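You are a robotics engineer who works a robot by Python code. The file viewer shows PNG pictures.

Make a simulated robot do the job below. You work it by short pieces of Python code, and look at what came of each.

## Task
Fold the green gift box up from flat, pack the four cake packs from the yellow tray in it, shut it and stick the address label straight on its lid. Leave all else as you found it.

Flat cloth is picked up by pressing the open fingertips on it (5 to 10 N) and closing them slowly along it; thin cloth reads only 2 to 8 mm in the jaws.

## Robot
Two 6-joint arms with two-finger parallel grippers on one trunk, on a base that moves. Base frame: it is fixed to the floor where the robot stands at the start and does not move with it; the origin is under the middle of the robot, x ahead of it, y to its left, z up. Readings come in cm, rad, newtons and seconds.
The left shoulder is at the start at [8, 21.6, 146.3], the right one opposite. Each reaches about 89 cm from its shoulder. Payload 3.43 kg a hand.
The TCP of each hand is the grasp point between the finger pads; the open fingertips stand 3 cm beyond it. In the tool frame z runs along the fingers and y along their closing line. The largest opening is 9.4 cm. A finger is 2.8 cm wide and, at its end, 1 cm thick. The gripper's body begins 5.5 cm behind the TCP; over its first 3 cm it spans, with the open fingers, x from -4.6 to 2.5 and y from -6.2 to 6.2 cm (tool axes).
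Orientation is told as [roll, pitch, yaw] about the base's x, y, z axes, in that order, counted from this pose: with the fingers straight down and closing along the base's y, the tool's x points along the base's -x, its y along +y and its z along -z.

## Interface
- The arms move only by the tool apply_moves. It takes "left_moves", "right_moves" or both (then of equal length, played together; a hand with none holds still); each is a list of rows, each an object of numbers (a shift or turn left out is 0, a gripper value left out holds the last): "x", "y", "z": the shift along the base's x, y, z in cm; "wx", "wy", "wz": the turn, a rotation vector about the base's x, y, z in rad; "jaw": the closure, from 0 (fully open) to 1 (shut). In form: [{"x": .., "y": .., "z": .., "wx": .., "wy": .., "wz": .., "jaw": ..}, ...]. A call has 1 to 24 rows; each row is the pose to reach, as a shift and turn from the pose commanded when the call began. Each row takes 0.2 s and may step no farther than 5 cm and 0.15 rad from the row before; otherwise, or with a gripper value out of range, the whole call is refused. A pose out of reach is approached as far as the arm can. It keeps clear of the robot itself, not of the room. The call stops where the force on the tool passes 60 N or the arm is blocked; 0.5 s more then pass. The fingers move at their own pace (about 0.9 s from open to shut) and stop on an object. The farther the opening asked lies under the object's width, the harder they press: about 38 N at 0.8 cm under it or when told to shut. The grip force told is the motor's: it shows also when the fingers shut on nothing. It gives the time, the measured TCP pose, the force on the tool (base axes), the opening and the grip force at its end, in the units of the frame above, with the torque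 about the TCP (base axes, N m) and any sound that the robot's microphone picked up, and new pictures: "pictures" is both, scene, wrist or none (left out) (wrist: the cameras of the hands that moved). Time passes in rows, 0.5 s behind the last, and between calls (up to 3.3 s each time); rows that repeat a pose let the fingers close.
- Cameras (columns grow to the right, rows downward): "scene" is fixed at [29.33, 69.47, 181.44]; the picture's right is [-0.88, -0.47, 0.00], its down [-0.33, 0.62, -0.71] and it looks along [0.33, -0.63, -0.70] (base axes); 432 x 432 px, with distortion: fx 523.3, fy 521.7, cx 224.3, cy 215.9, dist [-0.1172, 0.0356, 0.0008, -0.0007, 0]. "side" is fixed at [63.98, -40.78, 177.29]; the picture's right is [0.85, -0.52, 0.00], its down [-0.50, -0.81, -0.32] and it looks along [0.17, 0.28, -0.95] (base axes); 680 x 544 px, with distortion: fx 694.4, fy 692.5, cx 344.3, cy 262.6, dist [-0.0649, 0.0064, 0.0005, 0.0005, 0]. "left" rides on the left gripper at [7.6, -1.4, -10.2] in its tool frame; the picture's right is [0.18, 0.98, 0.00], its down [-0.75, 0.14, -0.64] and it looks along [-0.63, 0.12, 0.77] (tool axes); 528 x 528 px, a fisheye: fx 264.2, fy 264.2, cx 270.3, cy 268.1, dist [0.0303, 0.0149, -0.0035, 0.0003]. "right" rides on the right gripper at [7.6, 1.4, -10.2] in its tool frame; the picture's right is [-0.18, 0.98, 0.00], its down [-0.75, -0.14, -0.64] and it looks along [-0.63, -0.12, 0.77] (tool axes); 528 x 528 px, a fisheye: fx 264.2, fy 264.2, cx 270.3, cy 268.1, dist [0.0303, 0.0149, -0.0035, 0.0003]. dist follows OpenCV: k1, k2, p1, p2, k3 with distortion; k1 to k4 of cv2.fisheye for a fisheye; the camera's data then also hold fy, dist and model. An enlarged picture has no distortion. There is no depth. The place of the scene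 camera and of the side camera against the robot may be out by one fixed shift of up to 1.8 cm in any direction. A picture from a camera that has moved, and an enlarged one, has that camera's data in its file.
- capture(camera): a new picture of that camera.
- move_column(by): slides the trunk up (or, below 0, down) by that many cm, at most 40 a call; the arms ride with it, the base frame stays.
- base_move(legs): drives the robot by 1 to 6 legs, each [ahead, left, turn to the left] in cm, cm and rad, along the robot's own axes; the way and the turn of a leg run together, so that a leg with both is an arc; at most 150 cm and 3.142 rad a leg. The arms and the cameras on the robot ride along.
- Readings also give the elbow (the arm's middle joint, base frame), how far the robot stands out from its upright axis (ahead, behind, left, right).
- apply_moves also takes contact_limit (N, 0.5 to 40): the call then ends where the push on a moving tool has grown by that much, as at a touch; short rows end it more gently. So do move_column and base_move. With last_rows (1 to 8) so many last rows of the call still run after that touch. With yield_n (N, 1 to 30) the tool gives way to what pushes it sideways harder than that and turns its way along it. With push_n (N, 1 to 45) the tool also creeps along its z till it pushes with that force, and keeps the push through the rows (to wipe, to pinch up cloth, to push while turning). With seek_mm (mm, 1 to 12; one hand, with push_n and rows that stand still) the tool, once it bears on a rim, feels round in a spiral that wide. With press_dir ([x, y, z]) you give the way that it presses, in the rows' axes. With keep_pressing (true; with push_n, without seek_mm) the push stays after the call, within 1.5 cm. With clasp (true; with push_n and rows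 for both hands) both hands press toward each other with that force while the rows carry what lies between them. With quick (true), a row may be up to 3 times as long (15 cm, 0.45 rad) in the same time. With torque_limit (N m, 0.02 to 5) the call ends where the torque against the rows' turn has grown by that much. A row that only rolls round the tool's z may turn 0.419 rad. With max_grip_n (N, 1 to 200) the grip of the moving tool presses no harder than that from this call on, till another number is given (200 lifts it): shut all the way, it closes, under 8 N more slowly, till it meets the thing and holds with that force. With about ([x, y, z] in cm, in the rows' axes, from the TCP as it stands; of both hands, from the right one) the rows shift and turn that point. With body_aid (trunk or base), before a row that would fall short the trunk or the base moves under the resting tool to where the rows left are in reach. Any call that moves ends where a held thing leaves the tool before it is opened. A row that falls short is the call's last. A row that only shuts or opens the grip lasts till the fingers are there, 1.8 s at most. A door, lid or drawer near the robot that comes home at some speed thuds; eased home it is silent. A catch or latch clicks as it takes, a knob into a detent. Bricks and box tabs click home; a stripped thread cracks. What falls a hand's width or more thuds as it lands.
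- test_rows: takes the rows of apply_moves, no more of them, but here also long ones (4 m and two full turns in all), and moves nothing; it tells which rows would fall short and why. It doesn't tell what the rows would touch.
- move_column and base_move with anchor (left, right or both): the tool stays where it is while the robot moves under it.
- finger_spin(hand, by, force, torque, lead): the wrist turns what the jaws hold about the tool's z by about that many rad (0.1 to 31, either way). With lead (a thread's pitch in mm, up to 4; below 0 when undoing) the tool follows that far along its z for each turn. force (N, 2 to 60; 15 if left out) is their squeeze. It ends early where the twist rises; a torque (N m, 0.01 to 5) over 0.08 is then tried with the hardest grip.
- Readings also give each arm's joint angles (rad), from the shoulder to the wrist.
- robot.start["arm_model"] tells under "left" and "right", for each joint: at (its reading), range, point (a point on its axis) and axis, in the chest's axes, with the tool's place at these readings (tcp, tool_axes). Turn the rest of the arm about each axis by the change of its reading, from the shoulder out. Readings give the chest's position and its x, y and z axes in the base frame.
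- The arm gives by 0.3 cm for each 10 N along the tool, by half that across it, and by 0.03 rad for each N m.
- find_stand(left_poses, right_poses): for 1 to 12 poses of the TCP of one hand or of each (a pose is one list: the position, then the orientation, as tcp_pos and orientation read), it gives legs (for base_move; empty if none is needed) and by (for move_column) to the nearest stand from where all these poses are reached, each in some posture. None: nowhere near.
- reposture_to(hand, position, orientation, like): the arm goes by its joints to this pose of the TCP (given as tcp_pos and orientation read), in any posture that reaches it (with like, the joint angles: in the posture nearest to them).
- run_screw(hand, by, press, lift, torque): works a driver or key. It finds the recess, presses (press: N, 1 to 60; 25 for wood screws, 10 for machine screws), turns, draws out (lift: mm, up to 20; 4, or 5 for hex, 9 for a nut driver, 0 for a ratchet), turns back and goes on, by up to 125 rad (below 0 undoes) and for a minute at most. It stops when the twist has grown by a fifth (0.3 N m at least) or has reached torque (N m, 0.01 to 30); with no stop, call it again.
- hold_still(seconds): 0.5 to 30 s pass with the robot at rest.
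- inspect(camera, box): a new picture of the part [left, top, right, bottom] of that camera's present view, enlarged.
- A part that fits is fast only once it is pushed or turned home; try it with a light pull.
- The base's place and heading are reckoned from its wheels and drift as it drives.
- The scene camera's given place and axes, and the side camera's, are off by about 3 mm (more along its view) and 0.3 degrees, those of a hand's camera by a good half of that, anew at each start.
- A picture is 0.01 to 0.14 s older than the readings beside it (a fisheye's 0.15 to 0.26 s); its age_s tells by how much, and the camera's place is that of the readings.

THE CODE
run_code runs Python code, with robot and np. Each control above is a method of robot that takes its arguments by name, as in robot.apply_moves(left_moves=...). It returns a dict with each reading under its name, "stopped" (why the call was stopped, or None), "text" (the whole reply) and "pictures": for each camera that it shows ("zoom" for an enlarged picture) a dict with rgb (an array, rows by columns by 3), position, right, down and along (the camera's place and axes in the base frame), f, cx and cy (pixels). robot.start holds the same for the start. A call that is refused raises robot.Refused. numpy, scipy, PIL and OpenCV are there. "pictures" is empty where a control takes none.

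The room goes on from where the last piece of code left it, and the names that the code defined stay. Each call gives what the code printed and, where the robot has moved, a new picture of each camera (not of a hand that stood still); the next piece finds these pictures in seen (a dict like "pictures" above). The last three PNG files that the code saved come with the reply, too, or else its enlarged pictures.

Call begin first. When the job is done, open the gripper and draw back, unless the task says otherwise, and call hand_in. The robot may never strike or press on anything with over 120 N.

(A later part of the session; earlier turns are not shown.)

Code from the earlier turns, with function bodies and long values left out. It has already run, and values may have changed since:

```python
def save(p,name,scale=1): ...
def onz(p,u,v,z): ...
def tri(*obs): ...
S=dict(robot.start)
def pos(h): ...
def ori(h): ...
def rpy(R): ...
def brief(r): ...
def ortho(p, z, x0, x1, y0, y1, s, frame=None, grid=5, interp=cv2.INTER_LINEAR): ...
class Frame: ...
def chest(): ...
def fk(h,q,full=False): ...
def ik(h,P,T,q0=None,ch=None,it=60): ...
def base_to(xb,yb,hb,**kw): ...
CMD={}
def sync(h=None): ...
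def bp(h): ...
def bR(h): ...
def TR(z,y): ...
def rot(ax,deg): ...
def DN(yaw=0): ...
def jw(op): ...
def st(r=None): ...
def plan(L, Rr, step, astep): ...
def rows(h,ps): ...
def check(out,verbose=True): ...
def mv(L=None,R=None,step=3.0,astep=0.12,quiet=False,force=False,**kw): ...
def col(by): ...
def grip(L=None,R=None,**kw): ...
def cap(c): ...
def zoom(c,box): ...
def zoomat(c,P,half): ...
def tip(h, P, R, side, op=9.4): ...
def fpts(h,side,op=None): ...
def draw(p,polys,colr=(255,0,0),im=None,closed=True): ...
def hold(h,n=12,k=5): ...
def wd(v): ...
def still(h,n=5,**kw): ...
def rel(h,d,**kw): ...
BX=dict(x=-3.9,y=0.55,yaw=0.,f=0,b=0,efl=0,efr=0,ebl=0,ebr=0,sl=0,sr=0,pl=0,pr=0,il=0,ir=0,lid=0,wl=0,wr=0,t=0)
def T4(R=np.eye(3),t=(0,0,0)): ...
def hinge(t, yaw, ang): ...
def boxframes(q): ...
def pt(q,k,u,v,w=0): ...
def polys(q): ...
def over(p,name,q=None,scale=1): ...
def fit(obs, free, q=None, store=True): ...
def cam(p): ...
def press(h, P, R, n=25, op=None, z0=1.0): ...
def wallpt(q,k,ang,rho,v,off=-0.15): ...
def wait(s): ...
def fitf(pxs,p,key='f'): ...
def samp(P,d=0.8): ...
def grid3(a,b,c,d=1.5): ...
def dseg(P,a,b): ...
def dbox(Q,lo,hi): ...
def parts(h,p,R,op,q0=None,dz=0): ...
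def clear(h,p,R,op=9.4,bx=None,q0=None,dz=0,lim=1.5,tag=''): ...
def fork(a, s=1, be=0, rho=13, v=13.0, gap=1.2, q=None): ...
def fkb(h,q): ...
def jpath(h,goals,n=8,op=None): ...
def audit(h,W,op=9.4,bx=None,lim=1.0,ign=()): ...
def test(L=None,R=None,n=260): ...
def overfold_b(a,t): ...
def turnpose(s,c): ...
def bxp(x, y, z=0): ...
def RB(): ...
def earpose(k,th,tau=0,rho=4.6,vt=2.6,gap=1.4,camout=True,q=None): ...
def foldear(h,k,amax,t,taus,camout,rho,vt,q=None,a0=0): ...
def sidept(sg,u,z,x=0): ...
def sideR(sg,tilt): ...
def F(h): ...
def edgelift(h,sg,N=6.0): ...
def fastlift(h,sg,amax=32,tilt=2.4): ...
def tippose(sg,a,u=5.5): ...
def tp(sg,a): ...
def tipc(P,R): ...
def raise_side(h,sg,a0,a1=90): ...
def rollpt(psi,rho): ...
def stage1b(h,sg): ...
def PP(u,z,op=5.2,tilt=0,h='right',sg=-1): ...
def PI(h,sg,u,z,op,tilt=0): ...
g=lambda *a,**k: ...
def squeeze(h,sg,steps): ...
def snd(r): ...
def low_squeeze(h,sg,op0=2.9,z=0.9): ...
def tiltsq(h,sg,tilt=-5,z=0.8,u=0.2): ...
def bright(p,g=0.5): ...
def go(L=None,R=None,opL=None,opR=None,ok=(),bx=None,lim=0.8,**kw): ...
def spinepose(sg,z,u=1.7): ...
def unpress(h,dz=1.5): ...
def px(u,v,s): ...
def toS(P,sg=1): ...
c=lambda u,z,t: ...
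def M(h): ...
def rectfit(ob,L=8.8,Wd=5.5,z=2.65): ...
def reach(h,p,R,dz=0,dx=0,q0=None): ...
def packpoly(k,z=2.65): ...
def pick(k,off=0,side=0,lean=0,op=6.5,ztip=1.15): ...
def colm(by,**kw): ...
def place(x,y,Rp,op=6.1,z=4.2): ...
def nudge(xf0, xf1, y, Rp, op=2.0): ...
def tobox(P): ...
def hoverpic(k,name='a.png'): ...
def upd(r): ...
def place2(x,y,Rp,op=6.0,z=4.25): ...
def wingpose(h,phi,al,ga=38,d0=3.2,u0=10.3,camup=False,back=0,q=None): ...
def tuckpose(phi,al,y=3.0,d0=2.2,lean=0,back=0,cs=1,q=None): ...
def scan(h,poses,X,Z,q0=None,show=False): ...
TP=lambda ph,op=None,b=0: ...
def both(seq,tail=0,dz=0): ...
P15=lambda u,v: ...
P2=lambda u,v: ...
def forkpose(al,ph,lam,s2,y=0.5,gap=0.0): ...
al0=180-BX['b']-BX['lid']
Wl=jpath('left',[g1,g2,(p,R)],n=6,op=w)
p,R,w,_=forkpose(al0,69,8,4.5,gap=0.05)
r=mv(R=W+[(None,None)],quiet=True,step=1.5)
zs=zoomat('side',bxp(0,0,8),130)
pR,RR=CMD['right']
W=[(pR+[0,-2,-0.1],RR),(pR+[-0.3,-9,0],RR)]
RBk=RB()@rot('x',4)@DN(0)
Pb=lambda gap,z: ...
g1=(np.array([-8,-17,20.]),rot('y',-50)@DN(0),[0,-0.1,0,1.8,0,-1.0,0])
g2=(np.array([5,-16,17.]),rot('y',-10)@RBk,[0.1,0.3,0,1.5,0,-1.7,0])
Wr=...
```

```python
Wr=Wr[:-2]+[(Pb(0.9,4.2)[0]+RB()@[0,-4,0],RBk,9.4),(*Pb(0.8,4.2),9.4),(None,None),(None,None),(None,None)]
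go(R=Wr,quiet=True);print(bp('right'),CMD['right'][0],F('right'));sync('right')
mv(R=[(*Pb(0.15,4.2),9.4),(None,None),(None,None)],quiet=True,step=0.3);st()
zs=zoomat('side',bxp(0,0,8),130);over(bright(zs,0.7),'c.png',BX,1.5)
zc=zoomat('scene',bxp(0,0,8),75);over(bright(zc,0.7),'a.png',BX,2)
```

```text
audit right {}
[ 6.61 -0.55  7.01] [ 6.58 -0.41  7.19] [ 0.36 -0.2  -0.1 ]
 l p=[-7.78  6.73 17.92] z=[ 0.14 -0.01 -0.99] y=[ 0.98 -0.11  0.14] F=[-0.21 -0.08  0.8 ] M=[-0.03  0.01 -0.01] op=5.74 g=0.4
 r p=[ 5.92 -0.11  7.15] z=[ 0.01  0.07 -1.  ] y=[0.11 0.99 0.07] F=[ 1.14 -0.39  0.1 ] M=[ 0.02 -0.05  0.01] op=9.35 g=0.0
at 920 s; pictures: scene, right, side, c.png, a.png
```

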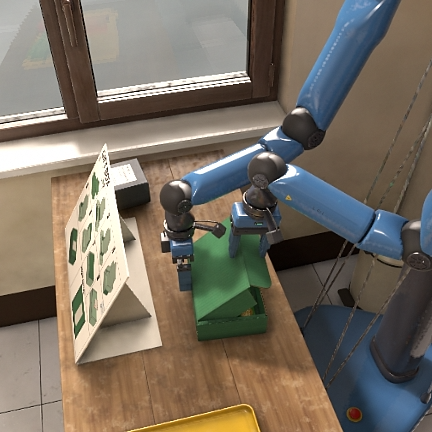

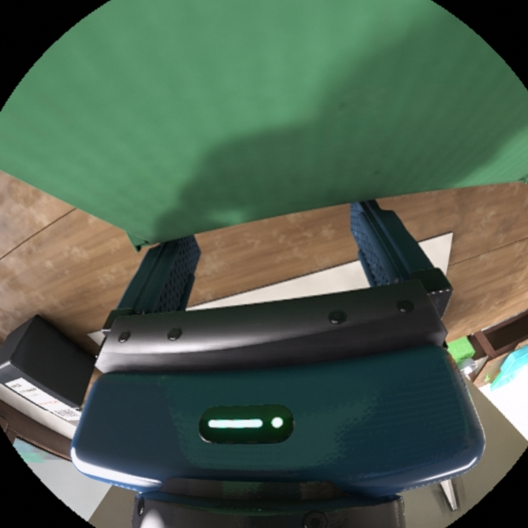

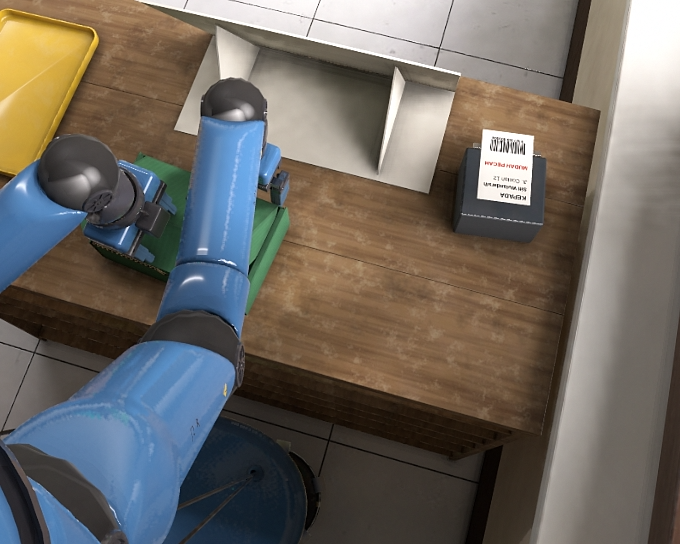

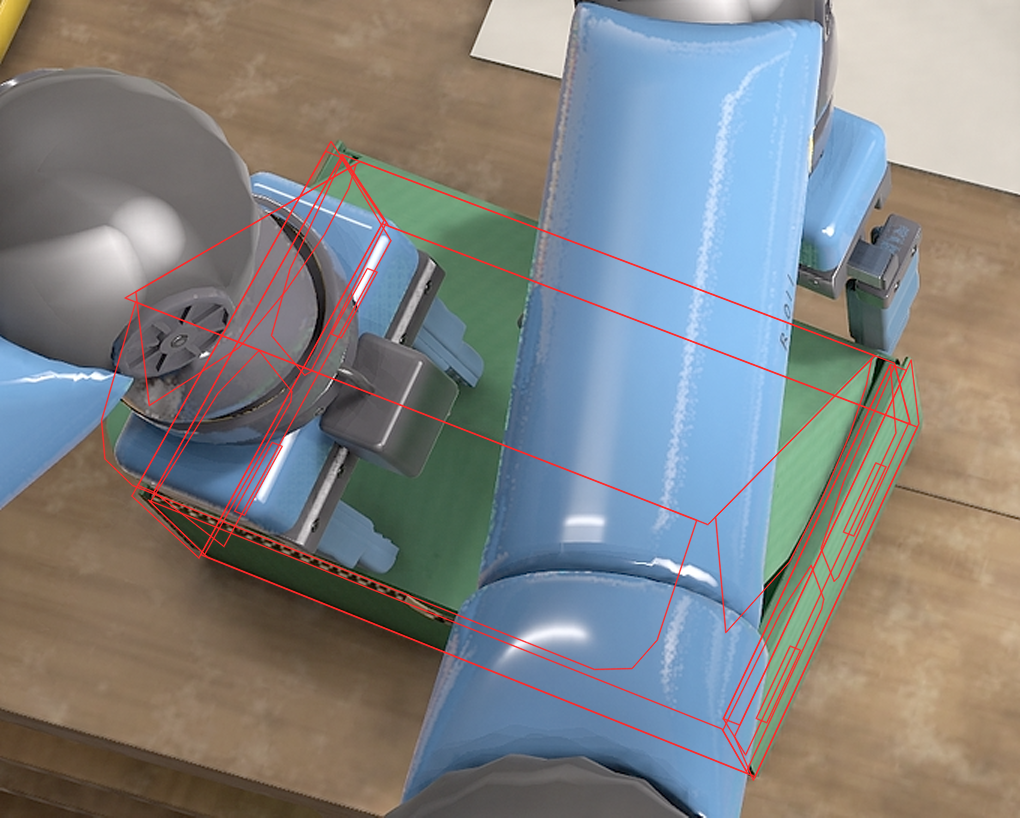

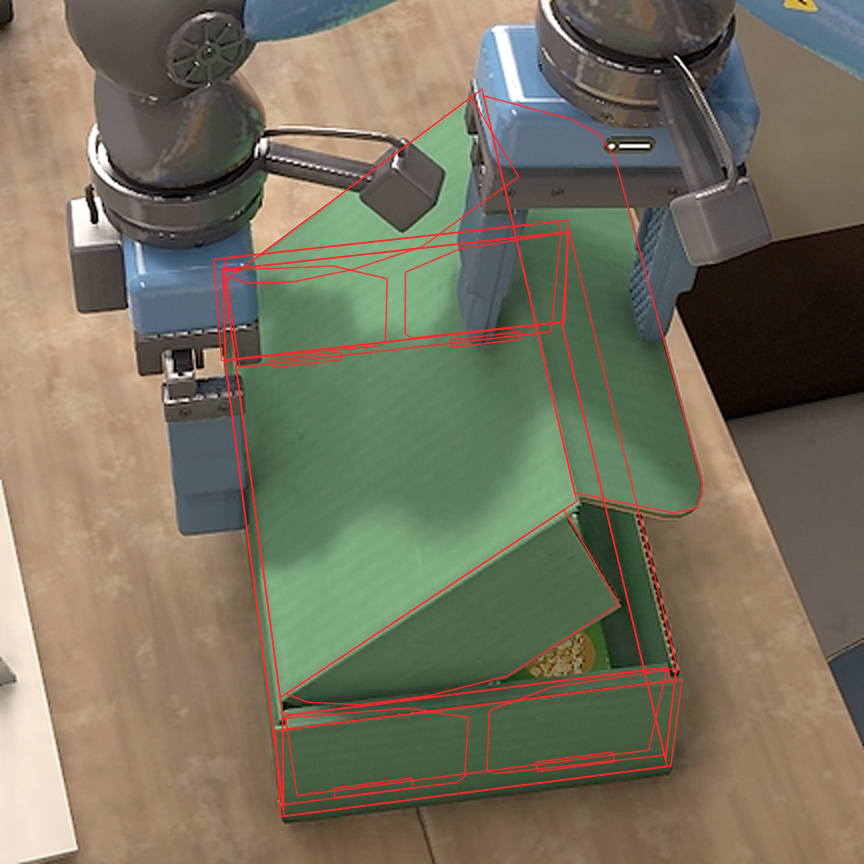

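```python
def fk2(al,ph,lam,w=5.72,gap=0):
    p,R,_,s1=forkpose(al,ph,lam,w*np.sin(np.radians(al+lam))/np.sin(np.radians(ph)),gap=gap);return (p,R)
seq=[(40,73,8),(38,78,9),(36,84,10),(34,90,12),(32,96,13),(30,102,15),(28,107,16)]
test(L=[fk2(*a) for a in seq+[(23,107,19),(18,104,22)]])
r=mv(L=[fk2(*a) for a in seq]+[(None,None)],quiet=True,step=0.6);st(r)
q=dict(BX);q.update(lid=180-q['b']-28,t=107)
zc=zoomat('scene',bxp(-3,3,8),55);over(bright(zc,0.7),'a.png',q,2)
save(bright(cap('left'),0.7),'b.png',1.5)
```

```text
every row is in reach
t=923.5 stop=None
 l p=[-7.07  6.53 13.37] z=[ 0.28 -0.03 -0.96] y=[ 0.95 -0.11  0.28] F=[ 0.5  -0.34  2.1 ] M=[-0.01 -0.09  0.04] op=5.74 g=4.7
 r p=[ 5.86 -0.11  7.12] z=[ 0.01  0.07 -1.  ] y=[0.11 0.99 0.07] F=[ 0.21  0.08 -0.3 ] M=[-0.01  0.01  0.01] op=9.35 g=0.1
at 924 s; pictures: scene, left, side, a.png, b.png
```

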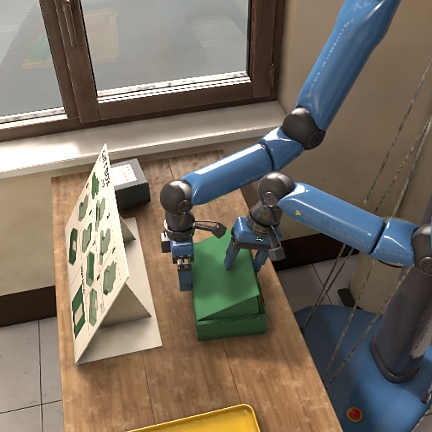

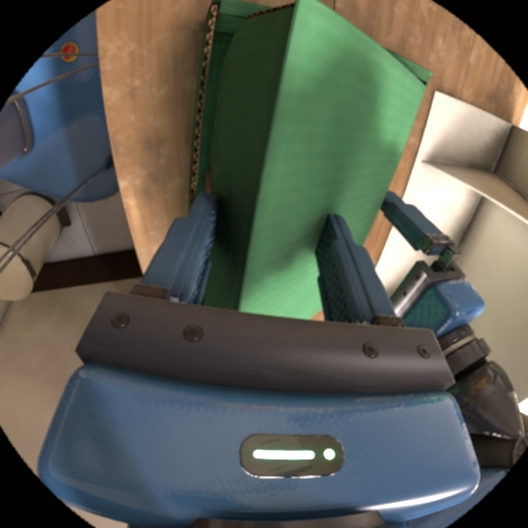

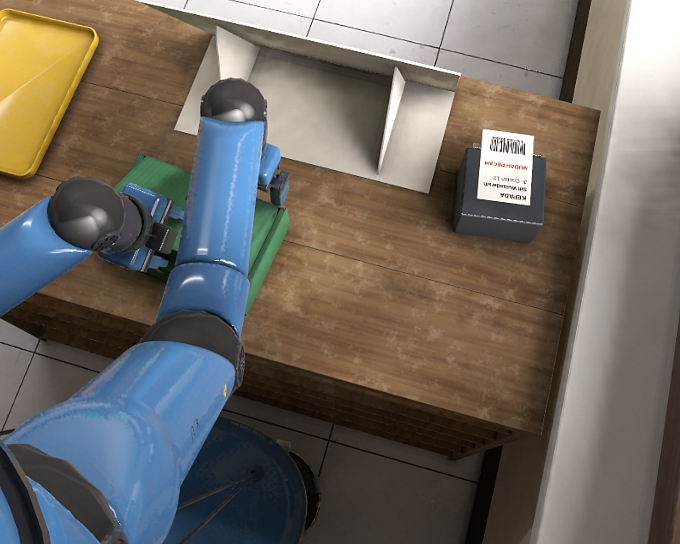

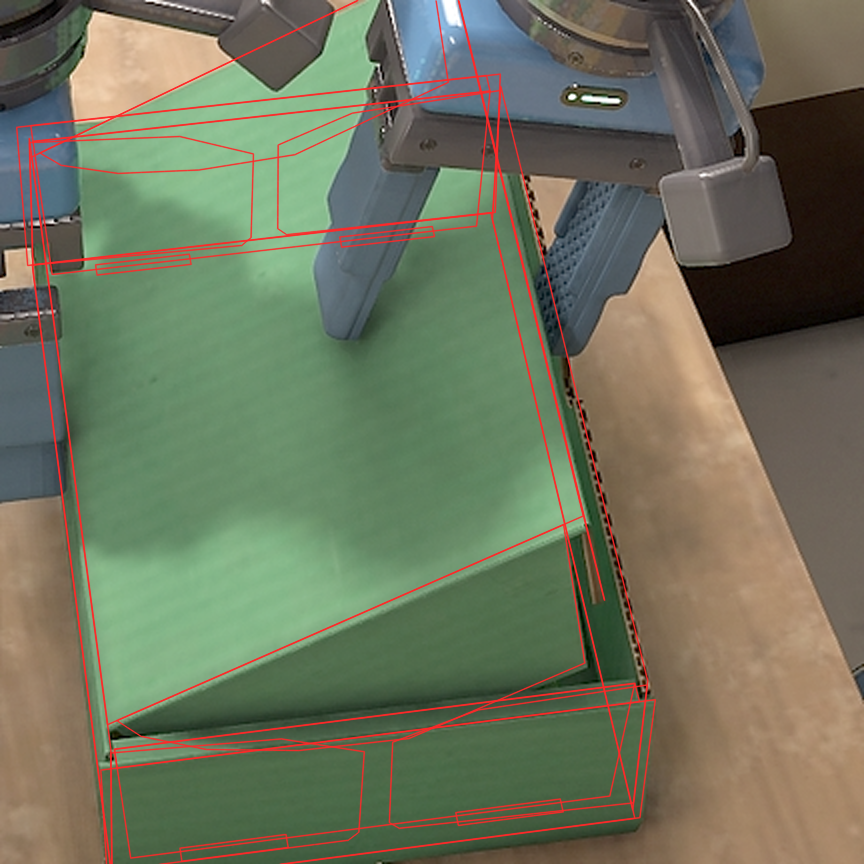

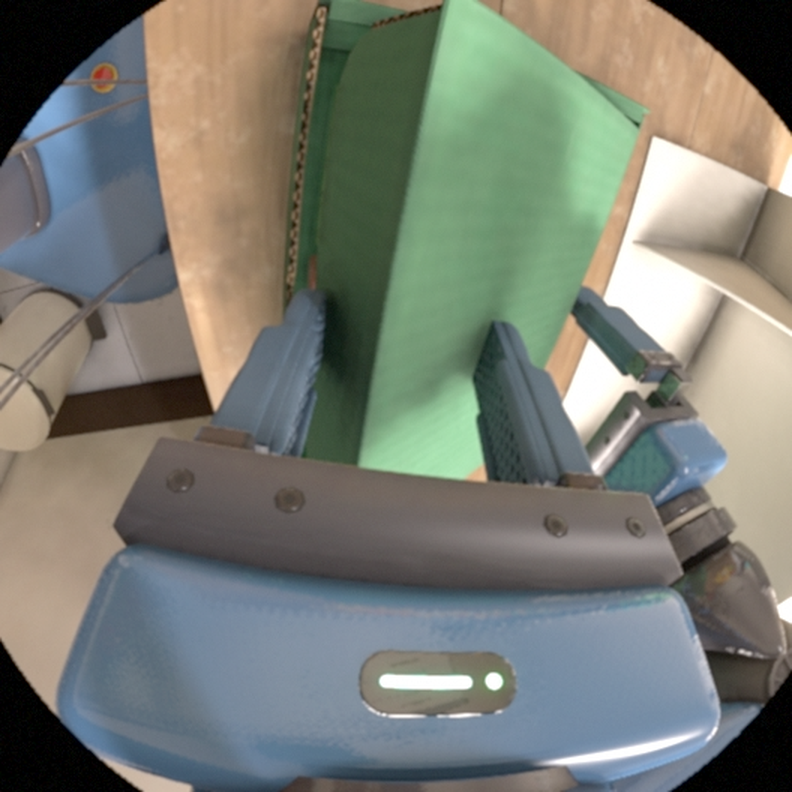

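```python
r=mv(L=[fk2(*a) for a in [(25,106,18),(22,105,19),(19.5,104,21),(17.5,103,22)]],quiet=True,step=0.6);print(F('left'),M('left'),F('right'),r['stopped'])
def lidfinger(al,rr,lam,op):
    b=np.radians(BX['b']);H=np.array([7.65+6.5*np.cos(b),0.15+6.5*np.sin(b)]);a=np.radians(al)
    c1=H+rr*np.array([-np.cos(a),np.sin(a)])+0.15*np.array([np.sin(a),np.cos(a)]);R=RB()@rot('y',-lam)@DN(-90)
    return (tip('left',bxp(c1[0],0.5,c1[1]),R,+1,op),R,op)
if r['stopped'] is None and np.linalg.norm(F('left'))<14:
    W=[lidfinger(17.5,9.7,20,5.72)[:2]+(7.2,),lidfinger(17.5,9.7,17,6.4)[:2]+(7.2,),lidfinger(17.5,9.7,14,7.2),(None,None),lidfinger(14,9.6,10,7.2),lidfinger(11,9.6,8,7.2),lidfinger(8,9.6,6,7.2),(None,None),(None,None)]
    r=mv(L=W,quiet=True,step=0.6);st(r)
q=dict(BX);q.update(lid=180-q['b']-8,t=95)
zc=zoomat('scene',bxp(-3,3,8),55);over(bright(zc,0.7),'a.png',q,2)
save(bright(cap('left'),0.7),'b.png',1.5)
```

```text
[ 1.09 -0.89  1.7 ] [-0.06 -0.09 -0.01] [ 1.35 -0.17 -0.5 ] None
t=927.2 stop=None
 l p=[-8.43  6.72 10.74] z=[ 0.11 -0.01 -0.99] y=[ 0.99 -0.11  0.11] F=[ 1.22 -0.46  2.7 ] M=[-0.03 -0.16 -0.02] op=7.26 g=0.9
 r p=[ 5.9  -0.18  7.31] z=[ 0.01  0.07 -1.  ] y=[0.11 0.99 0.07] F=[-0.35 -0.08  0.8 ] M=[0.03 0.01 0.  ] op=9.35 g=0.0
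at 927 s; pictures: scene, left, side, a.png, b.png
```

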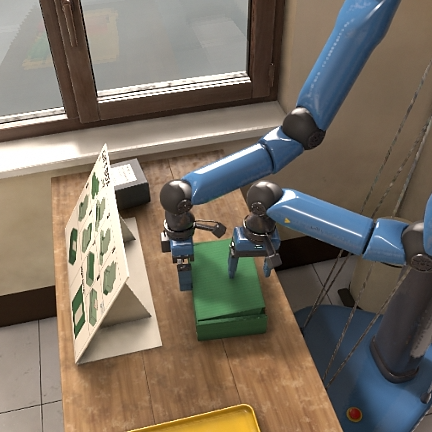

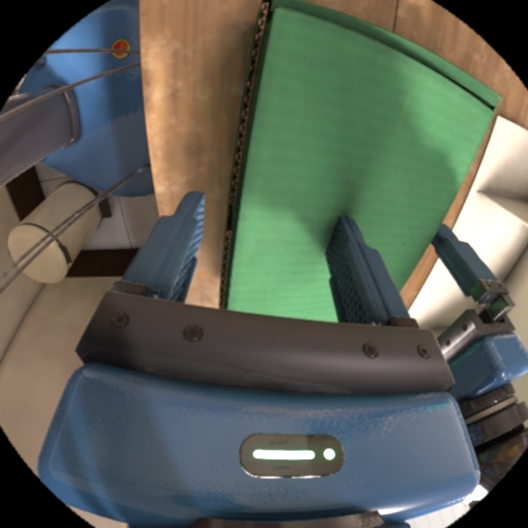

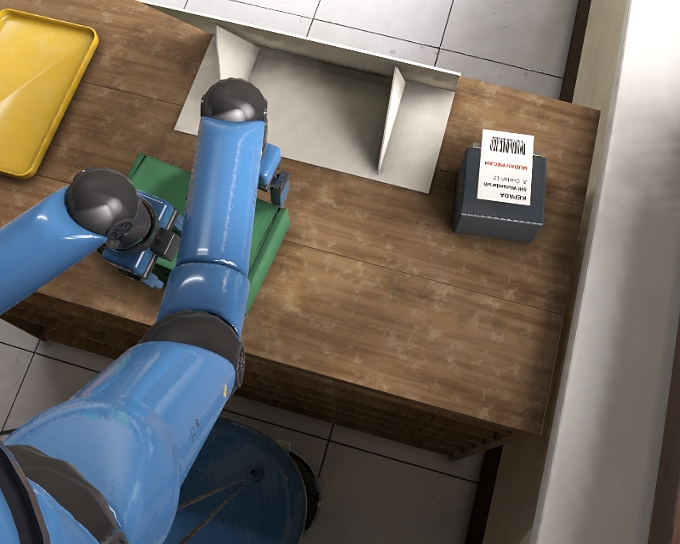

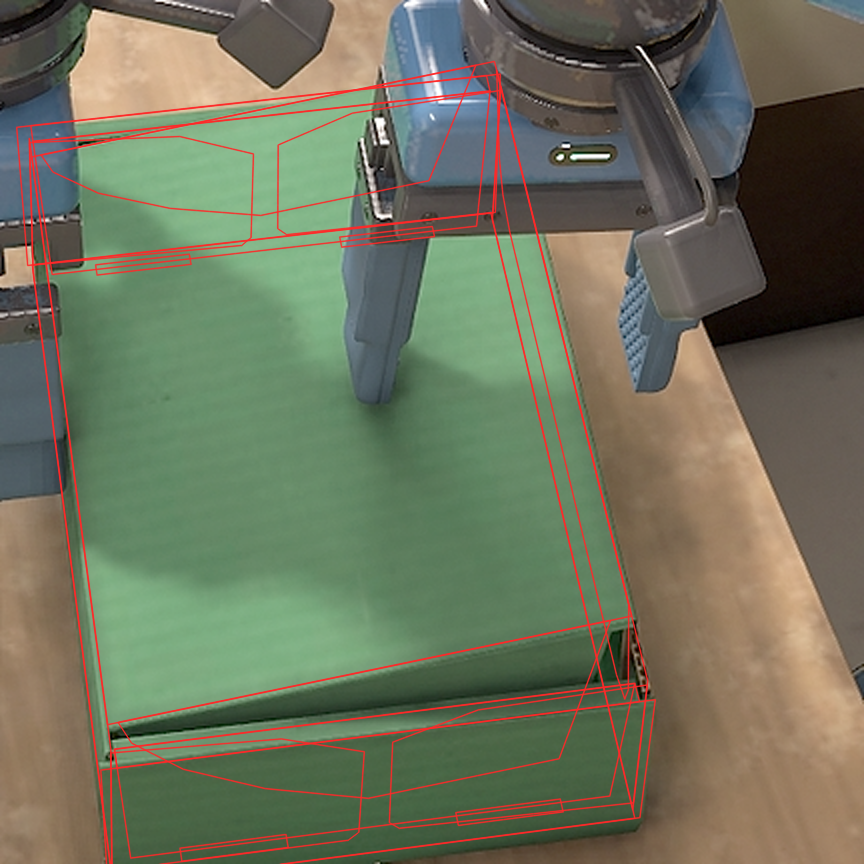

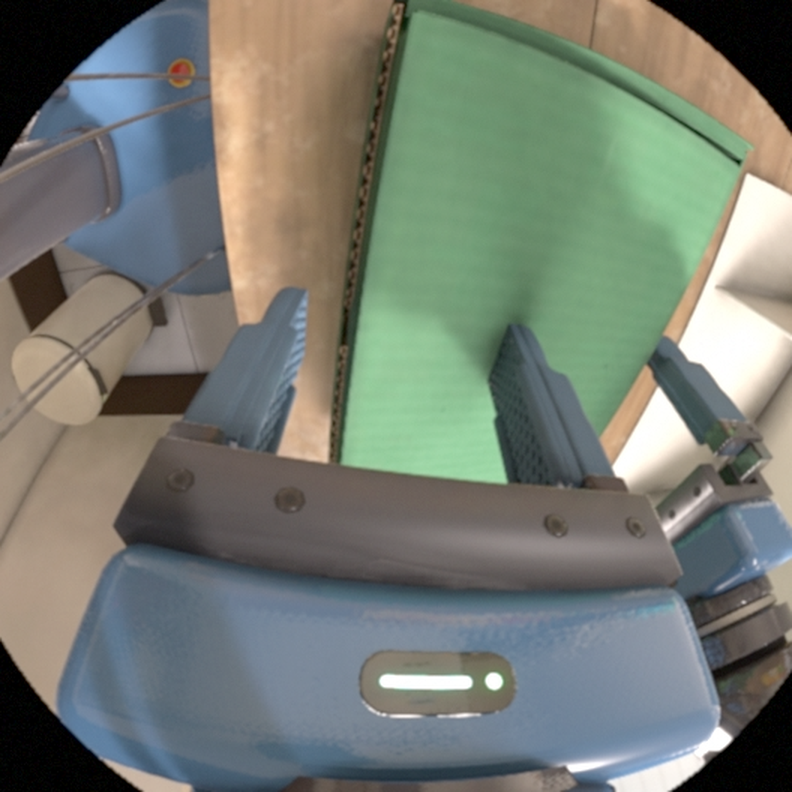

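```python
for a in(5,3,1.5,0,-1,-2):
    r=mv(L=[lidfinger(a,9.6,5,7.2)[:2],(None,None),(None,None)],quiet=True,step=0.4);print(a,tobox(bp('left')),F('left'),r['stopped'],snd(r))
    if F('left')[2]>12:break
q=dict(BX);q.update(lid=180-q['b']-a,t=90)
zc=zoomat('scene',bxp(-3,3,8),55);save(bright(zc,0.7),'a.png',2)
save(bright(cap('left'),0.7),'b.png',1.5)
```

```text
5 [-5.8   0.38 10.46] [-0.36  0.34  5.1 ] None []
3 [-5.84  0.33 10.2 ] [-0.08  0.35  4.  ] None []
1.5 [-5.9   0.4   9.84] [ 0.64 -0.05  2.9 ] None []
0 [-5.87  0.36  9.45] [ 1.31 -1.38  3.2 ] None []
-1 [-5.89  0.44  9.42] [ 0.79 -0.33  4.4 ] None []
-2 [-5.94  0.47  9.22] [-0.48 -0.37  1.9 ] None []
at 932 s; pictures: scene, left, side, a.png, b.png
```

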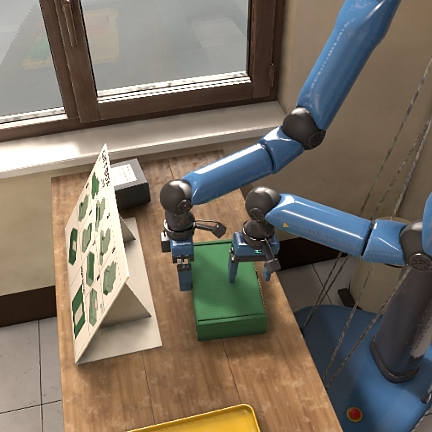

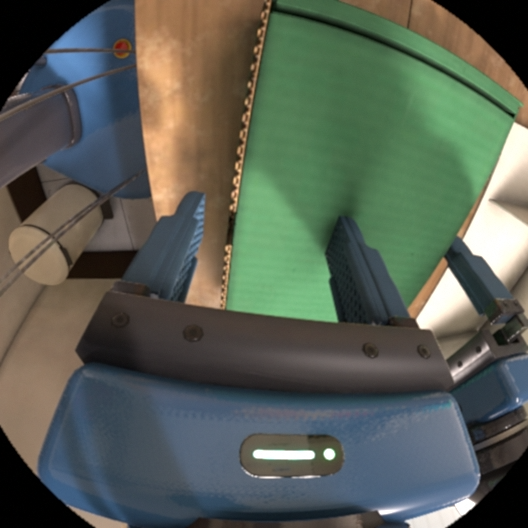

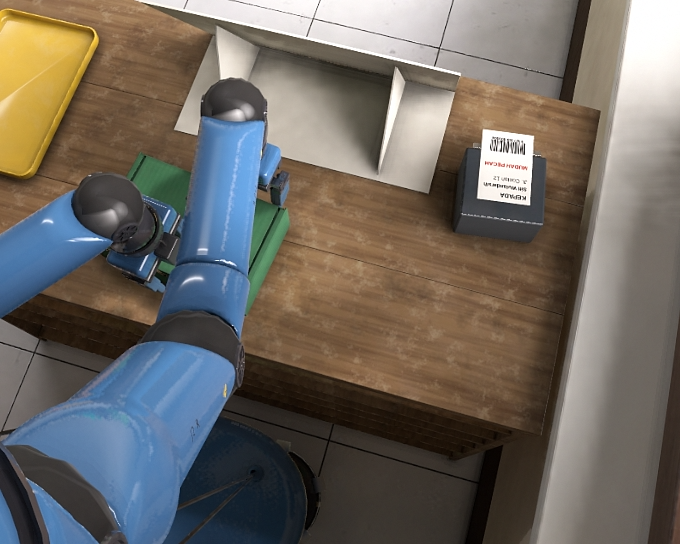

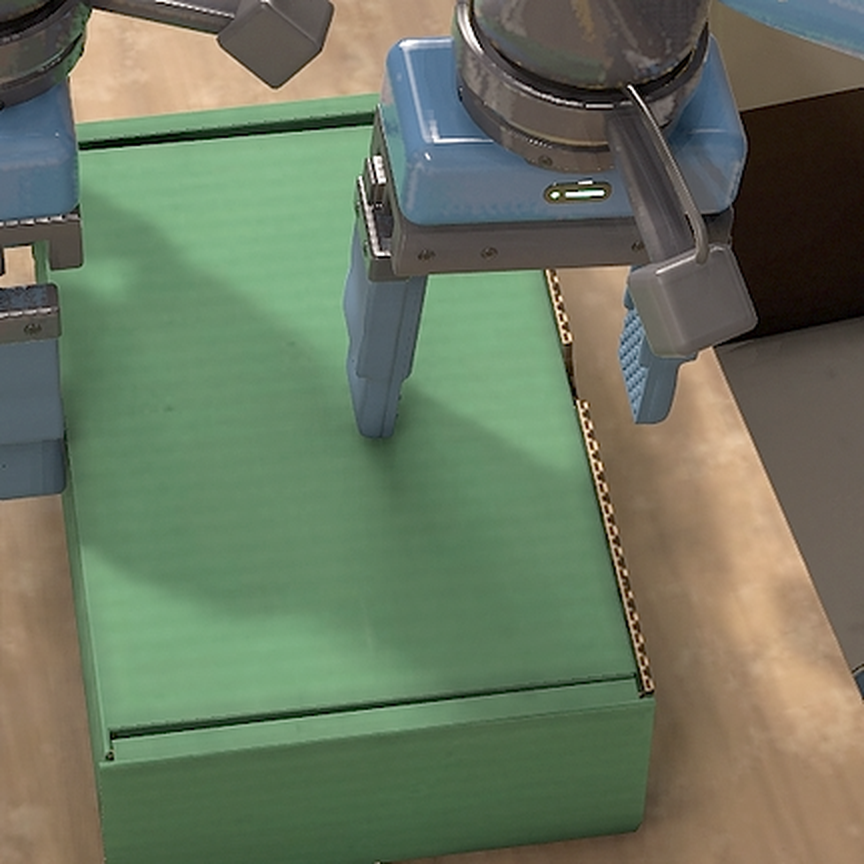

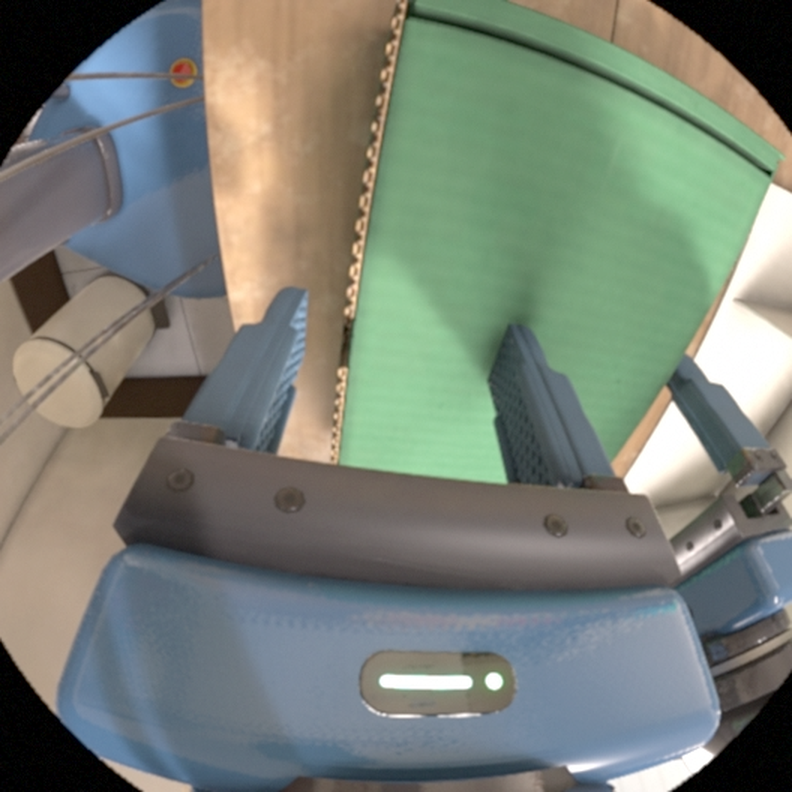

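```python
r=wait(20);print(S['left_mean force'],snd(r))
r=mv(L=[(CMD['left'][0]+[0,0,0.6],None),(None,None),(CMD['left'][0]+[0,0,5],None)],R=[(CMD['right'][0]+[0.8,0,0],None),(None,None),(CMD['right'][0]+[0.8,0,6],None)],quiet=True,step=0.8);print(snd(r))
BX.update(lid=180-BX['b']+1,t=90,wl=87,wr=87)
go(L=[(np.array([-6,24,18.]),rot('y',-15)@DN(-90),9.4)],R=[(np.array([5,-20,16.]),rot('y',-10)@DN(0),9.4)],quiet=True)
wait(10)
zs=zoomat('side',bxp(0,0,6),110);over(bright(zs,0.7),'c.png',BX,1.5);save(bright(zs,0.7),'b.png',1.5)
zc=zoomat('scene',bxp(0,0,6),60);save(bright(zc,0.7),'a.png',2)
```

```text
[-0.12, -0.12, 2.04] []
[]
audit left {}
audit right {}
at 966 s; pictures: scene, right, left, side, c.png, b.png, a.png
```

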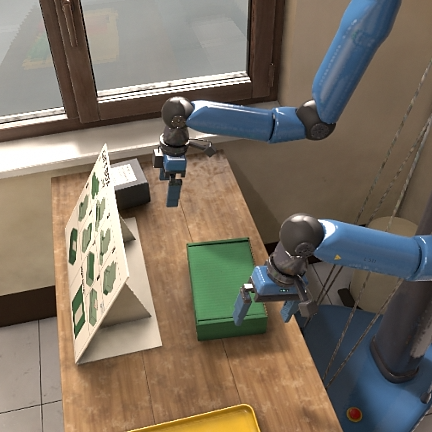

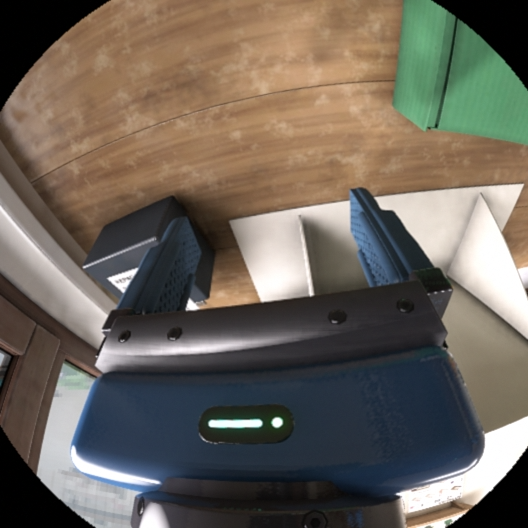

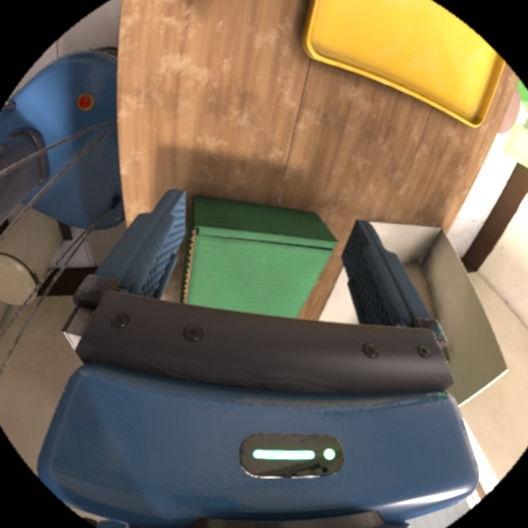

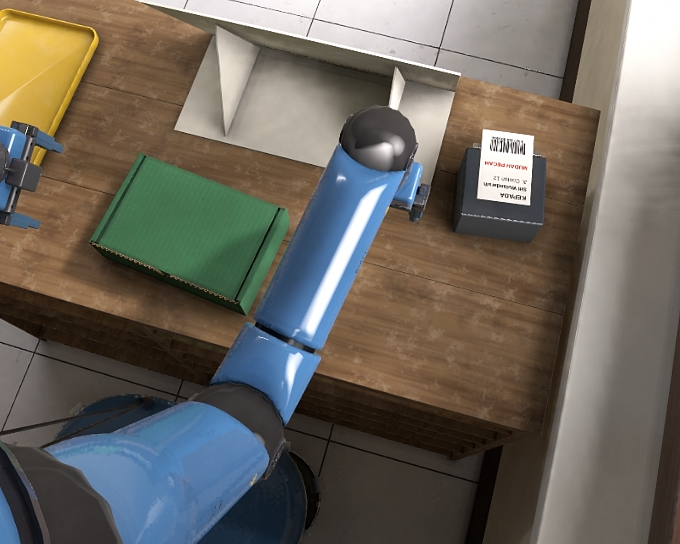

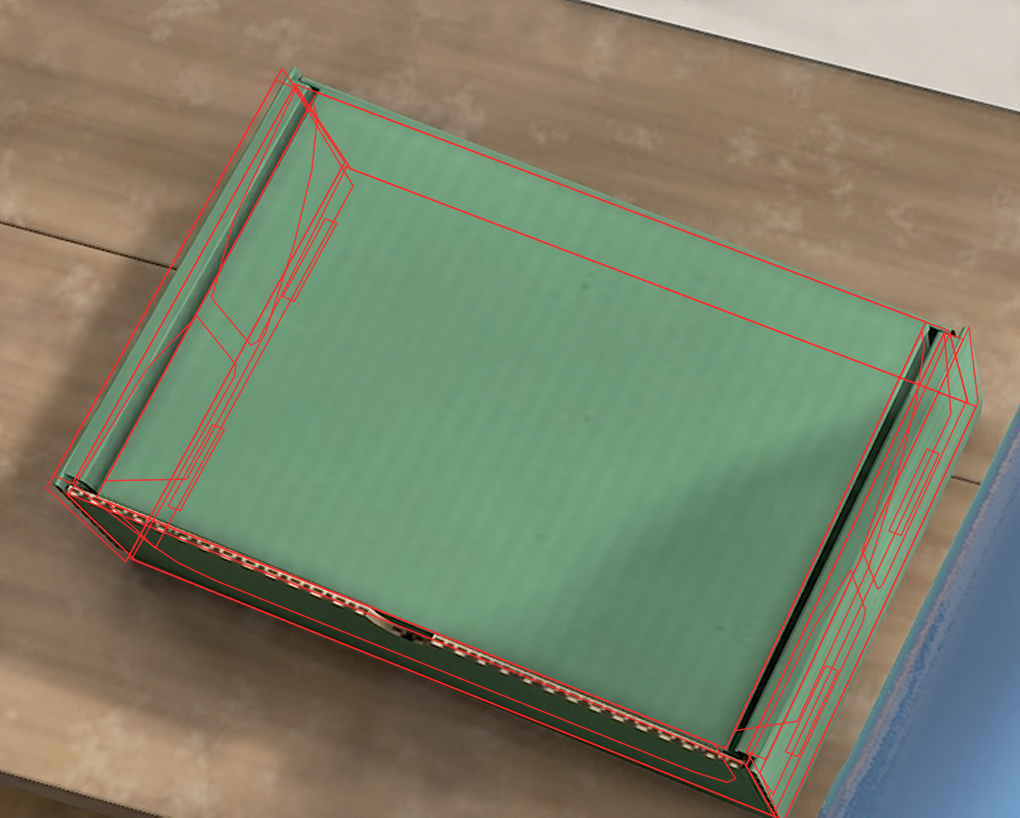

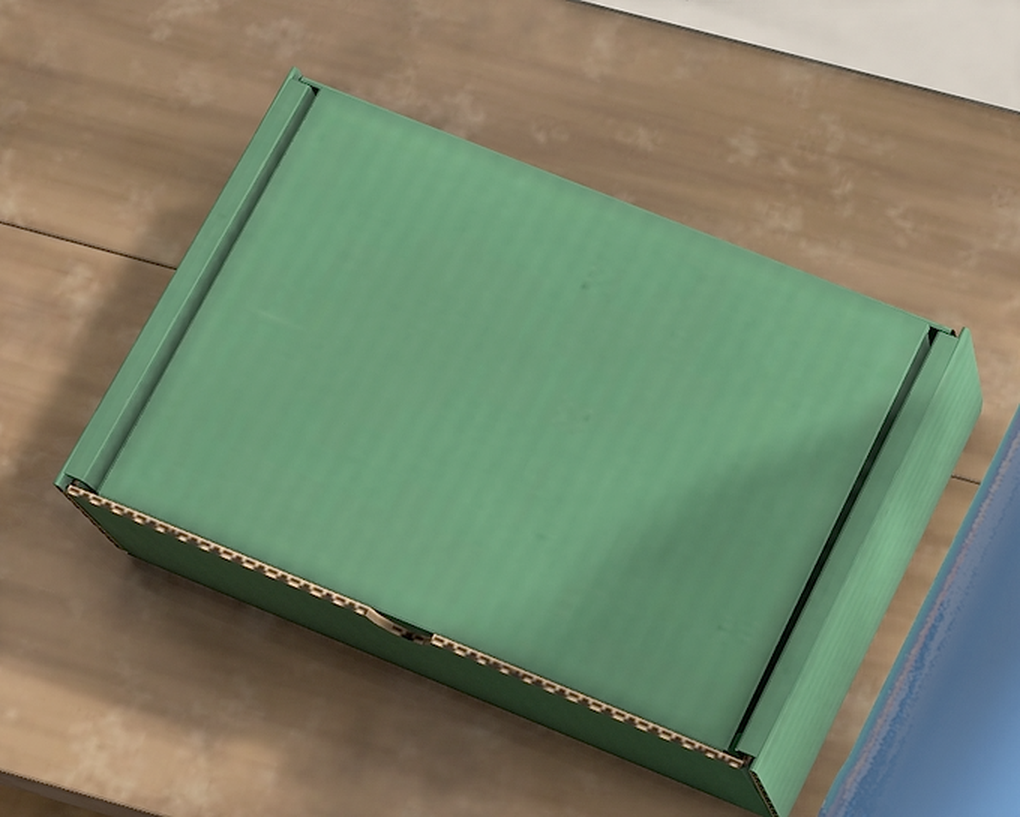

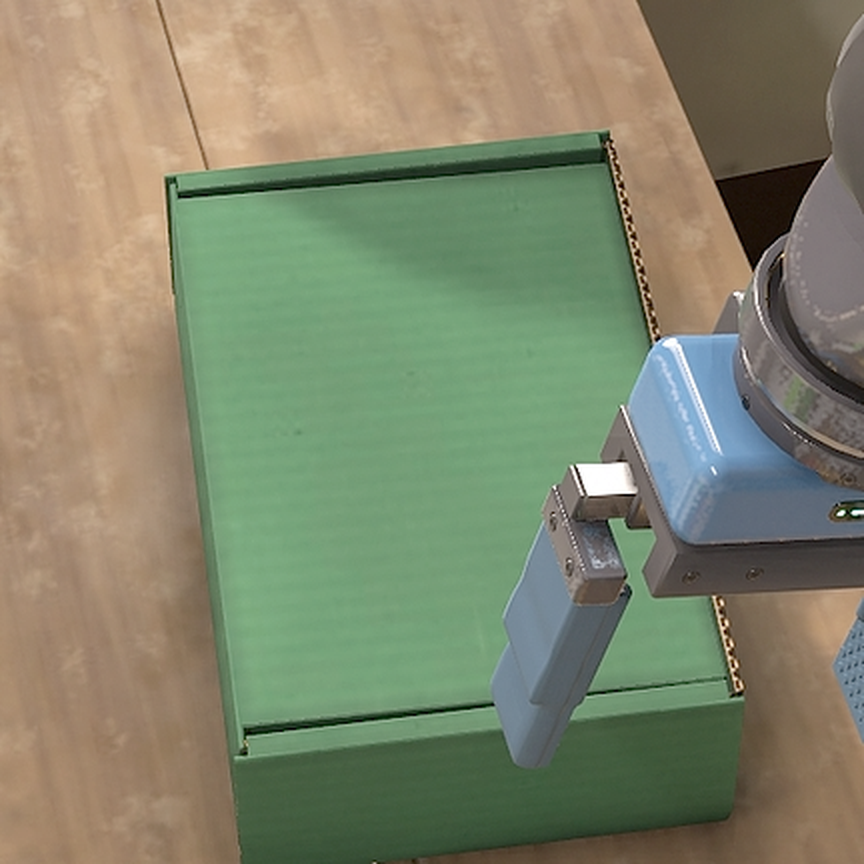

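View /workdir/runs/start0/card.png

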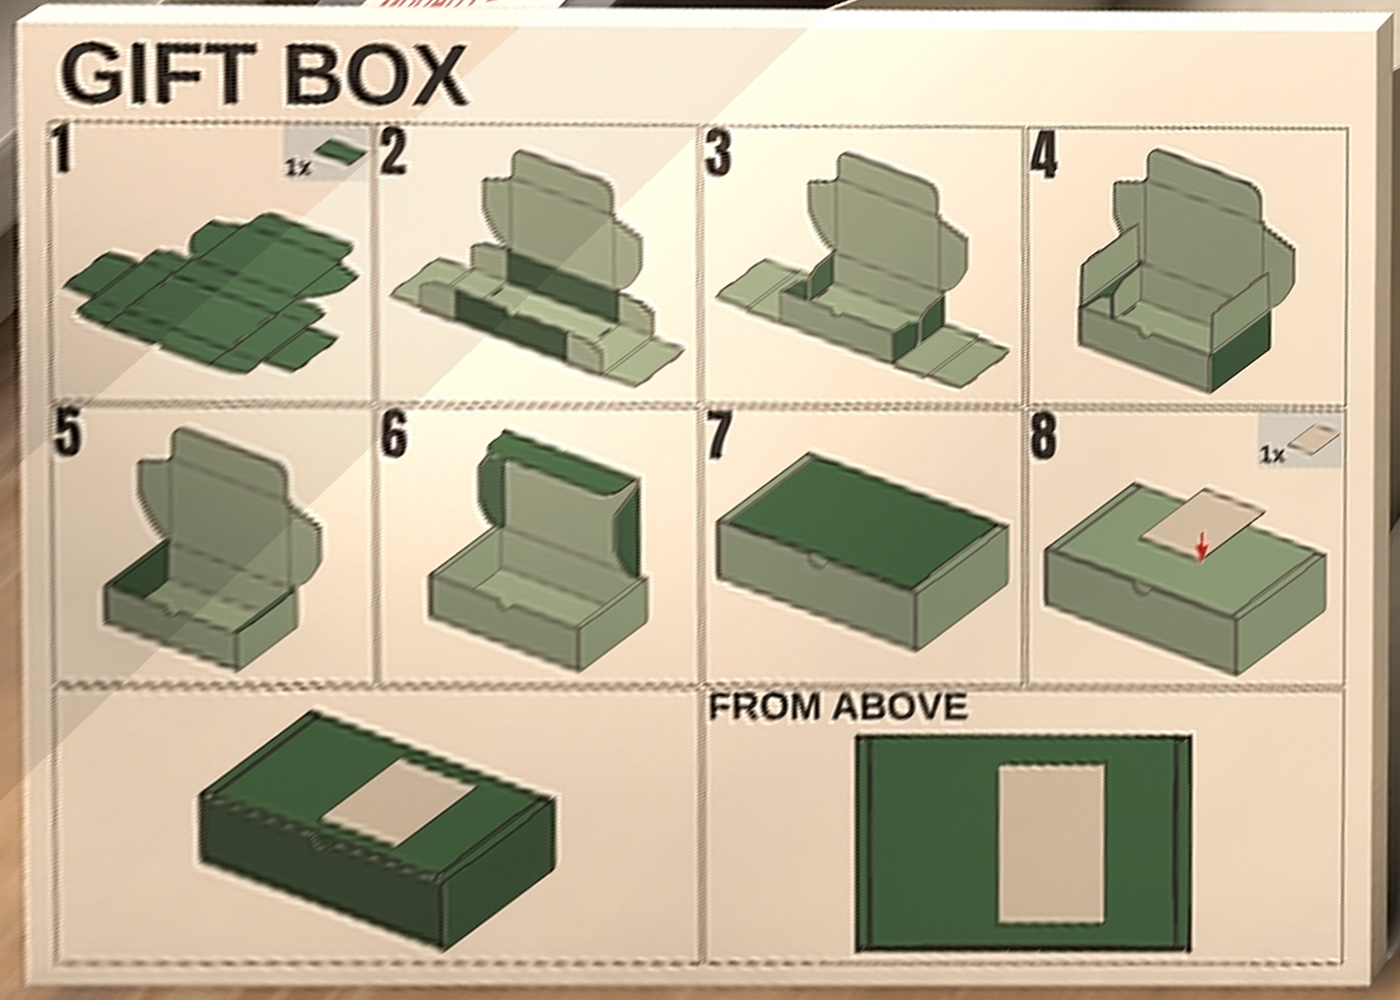

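```python
import time;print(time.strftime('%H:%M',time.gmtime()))
BX.update(sr=89,pr=92,ir=87,sl=89,pl=92,il=87)
Rv=rot('y',-25)@DN(0)
go(R=[(np.array([6,-24,20.]),rot('y',-15)@DN(0),9.4),(np.array([21,-35,19.]),Rv,9.4),(None,None),(None,None),(None,None)],quiet=True);st()
pr1=cap('right');zr1=zoom('right',[130,10,400,280]);save(bright(zr1,0.7),'a.png',1.7);save(pr1,'b.png',1.5)
```

```text
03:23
audit right {'body-card': (0.7, 10)}
Traceback (most recent call last):
  File "code162", line 4, in <module>
    go(R=[(np.array([6,-24,20.]),rot('y',-15)@DN(0),9.4),(np.array([21,-35,19.]),Rv,9.4),(None,None),(None,None),(None,None)],quiet=True);st()
    ~~^^^^^^^^^^^^^^^^^^^^^^^^^^^^^^^^^^^^^^^^^^^^^^^^^^^^^^^^^^^^^^^^^^^^^^^^^^^^^^^^^^^^^^^^^^^^^^^^^^^^^^^^^^^^^^^^^^^^^^^^^^^^^^^^^^^
  File "code85", line 10, in go
    if bad: raise RuntimeError(f'audit {bad}')
            ^^^^^^^^^^^^^^^^^^^^^^^^^^^^^^^^^^
RuntimeError: audit {'body-card': (0.7, 10)}
at 966 s; pictures: none, as the robot has not moved
```

```python
go(R=[(np.array([5,-33,21.]),rot('y',-15)@DN(0),9.4),(np.array([21,-36,19.]),Rv,9.4),(None,None),(None,None),(None,None)],quiet=True,lim=1.5);st()
pr1=cap('right');zr1=zoom('right',[130,10,400,280]);save(bright(zr1,0.7),'a.png',1.7);save(pr1,'b.png',1.5)
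```

```text
audit right {}
 l p=[-6.08 23.87 18.13] z=[ 0.26  0.   -0.97] y=[ 0.97 -0.    0.26] F=[-0.18 -1.07  0.9 ] M=[-0.02  0.01  0.04] op=9.39 g=0.1
 r p=[ 20.93 -35.81  19.09] z=[ 0.42  0.01 -0.91] y=[0.   1.   0.01] F=[-0.28 -0.15  0.1 ] M=[-0.01 -0.01  0.02] op=9.35 g=0.1
at 969 s; pictures: scene, right, side, a.png, b.png
```

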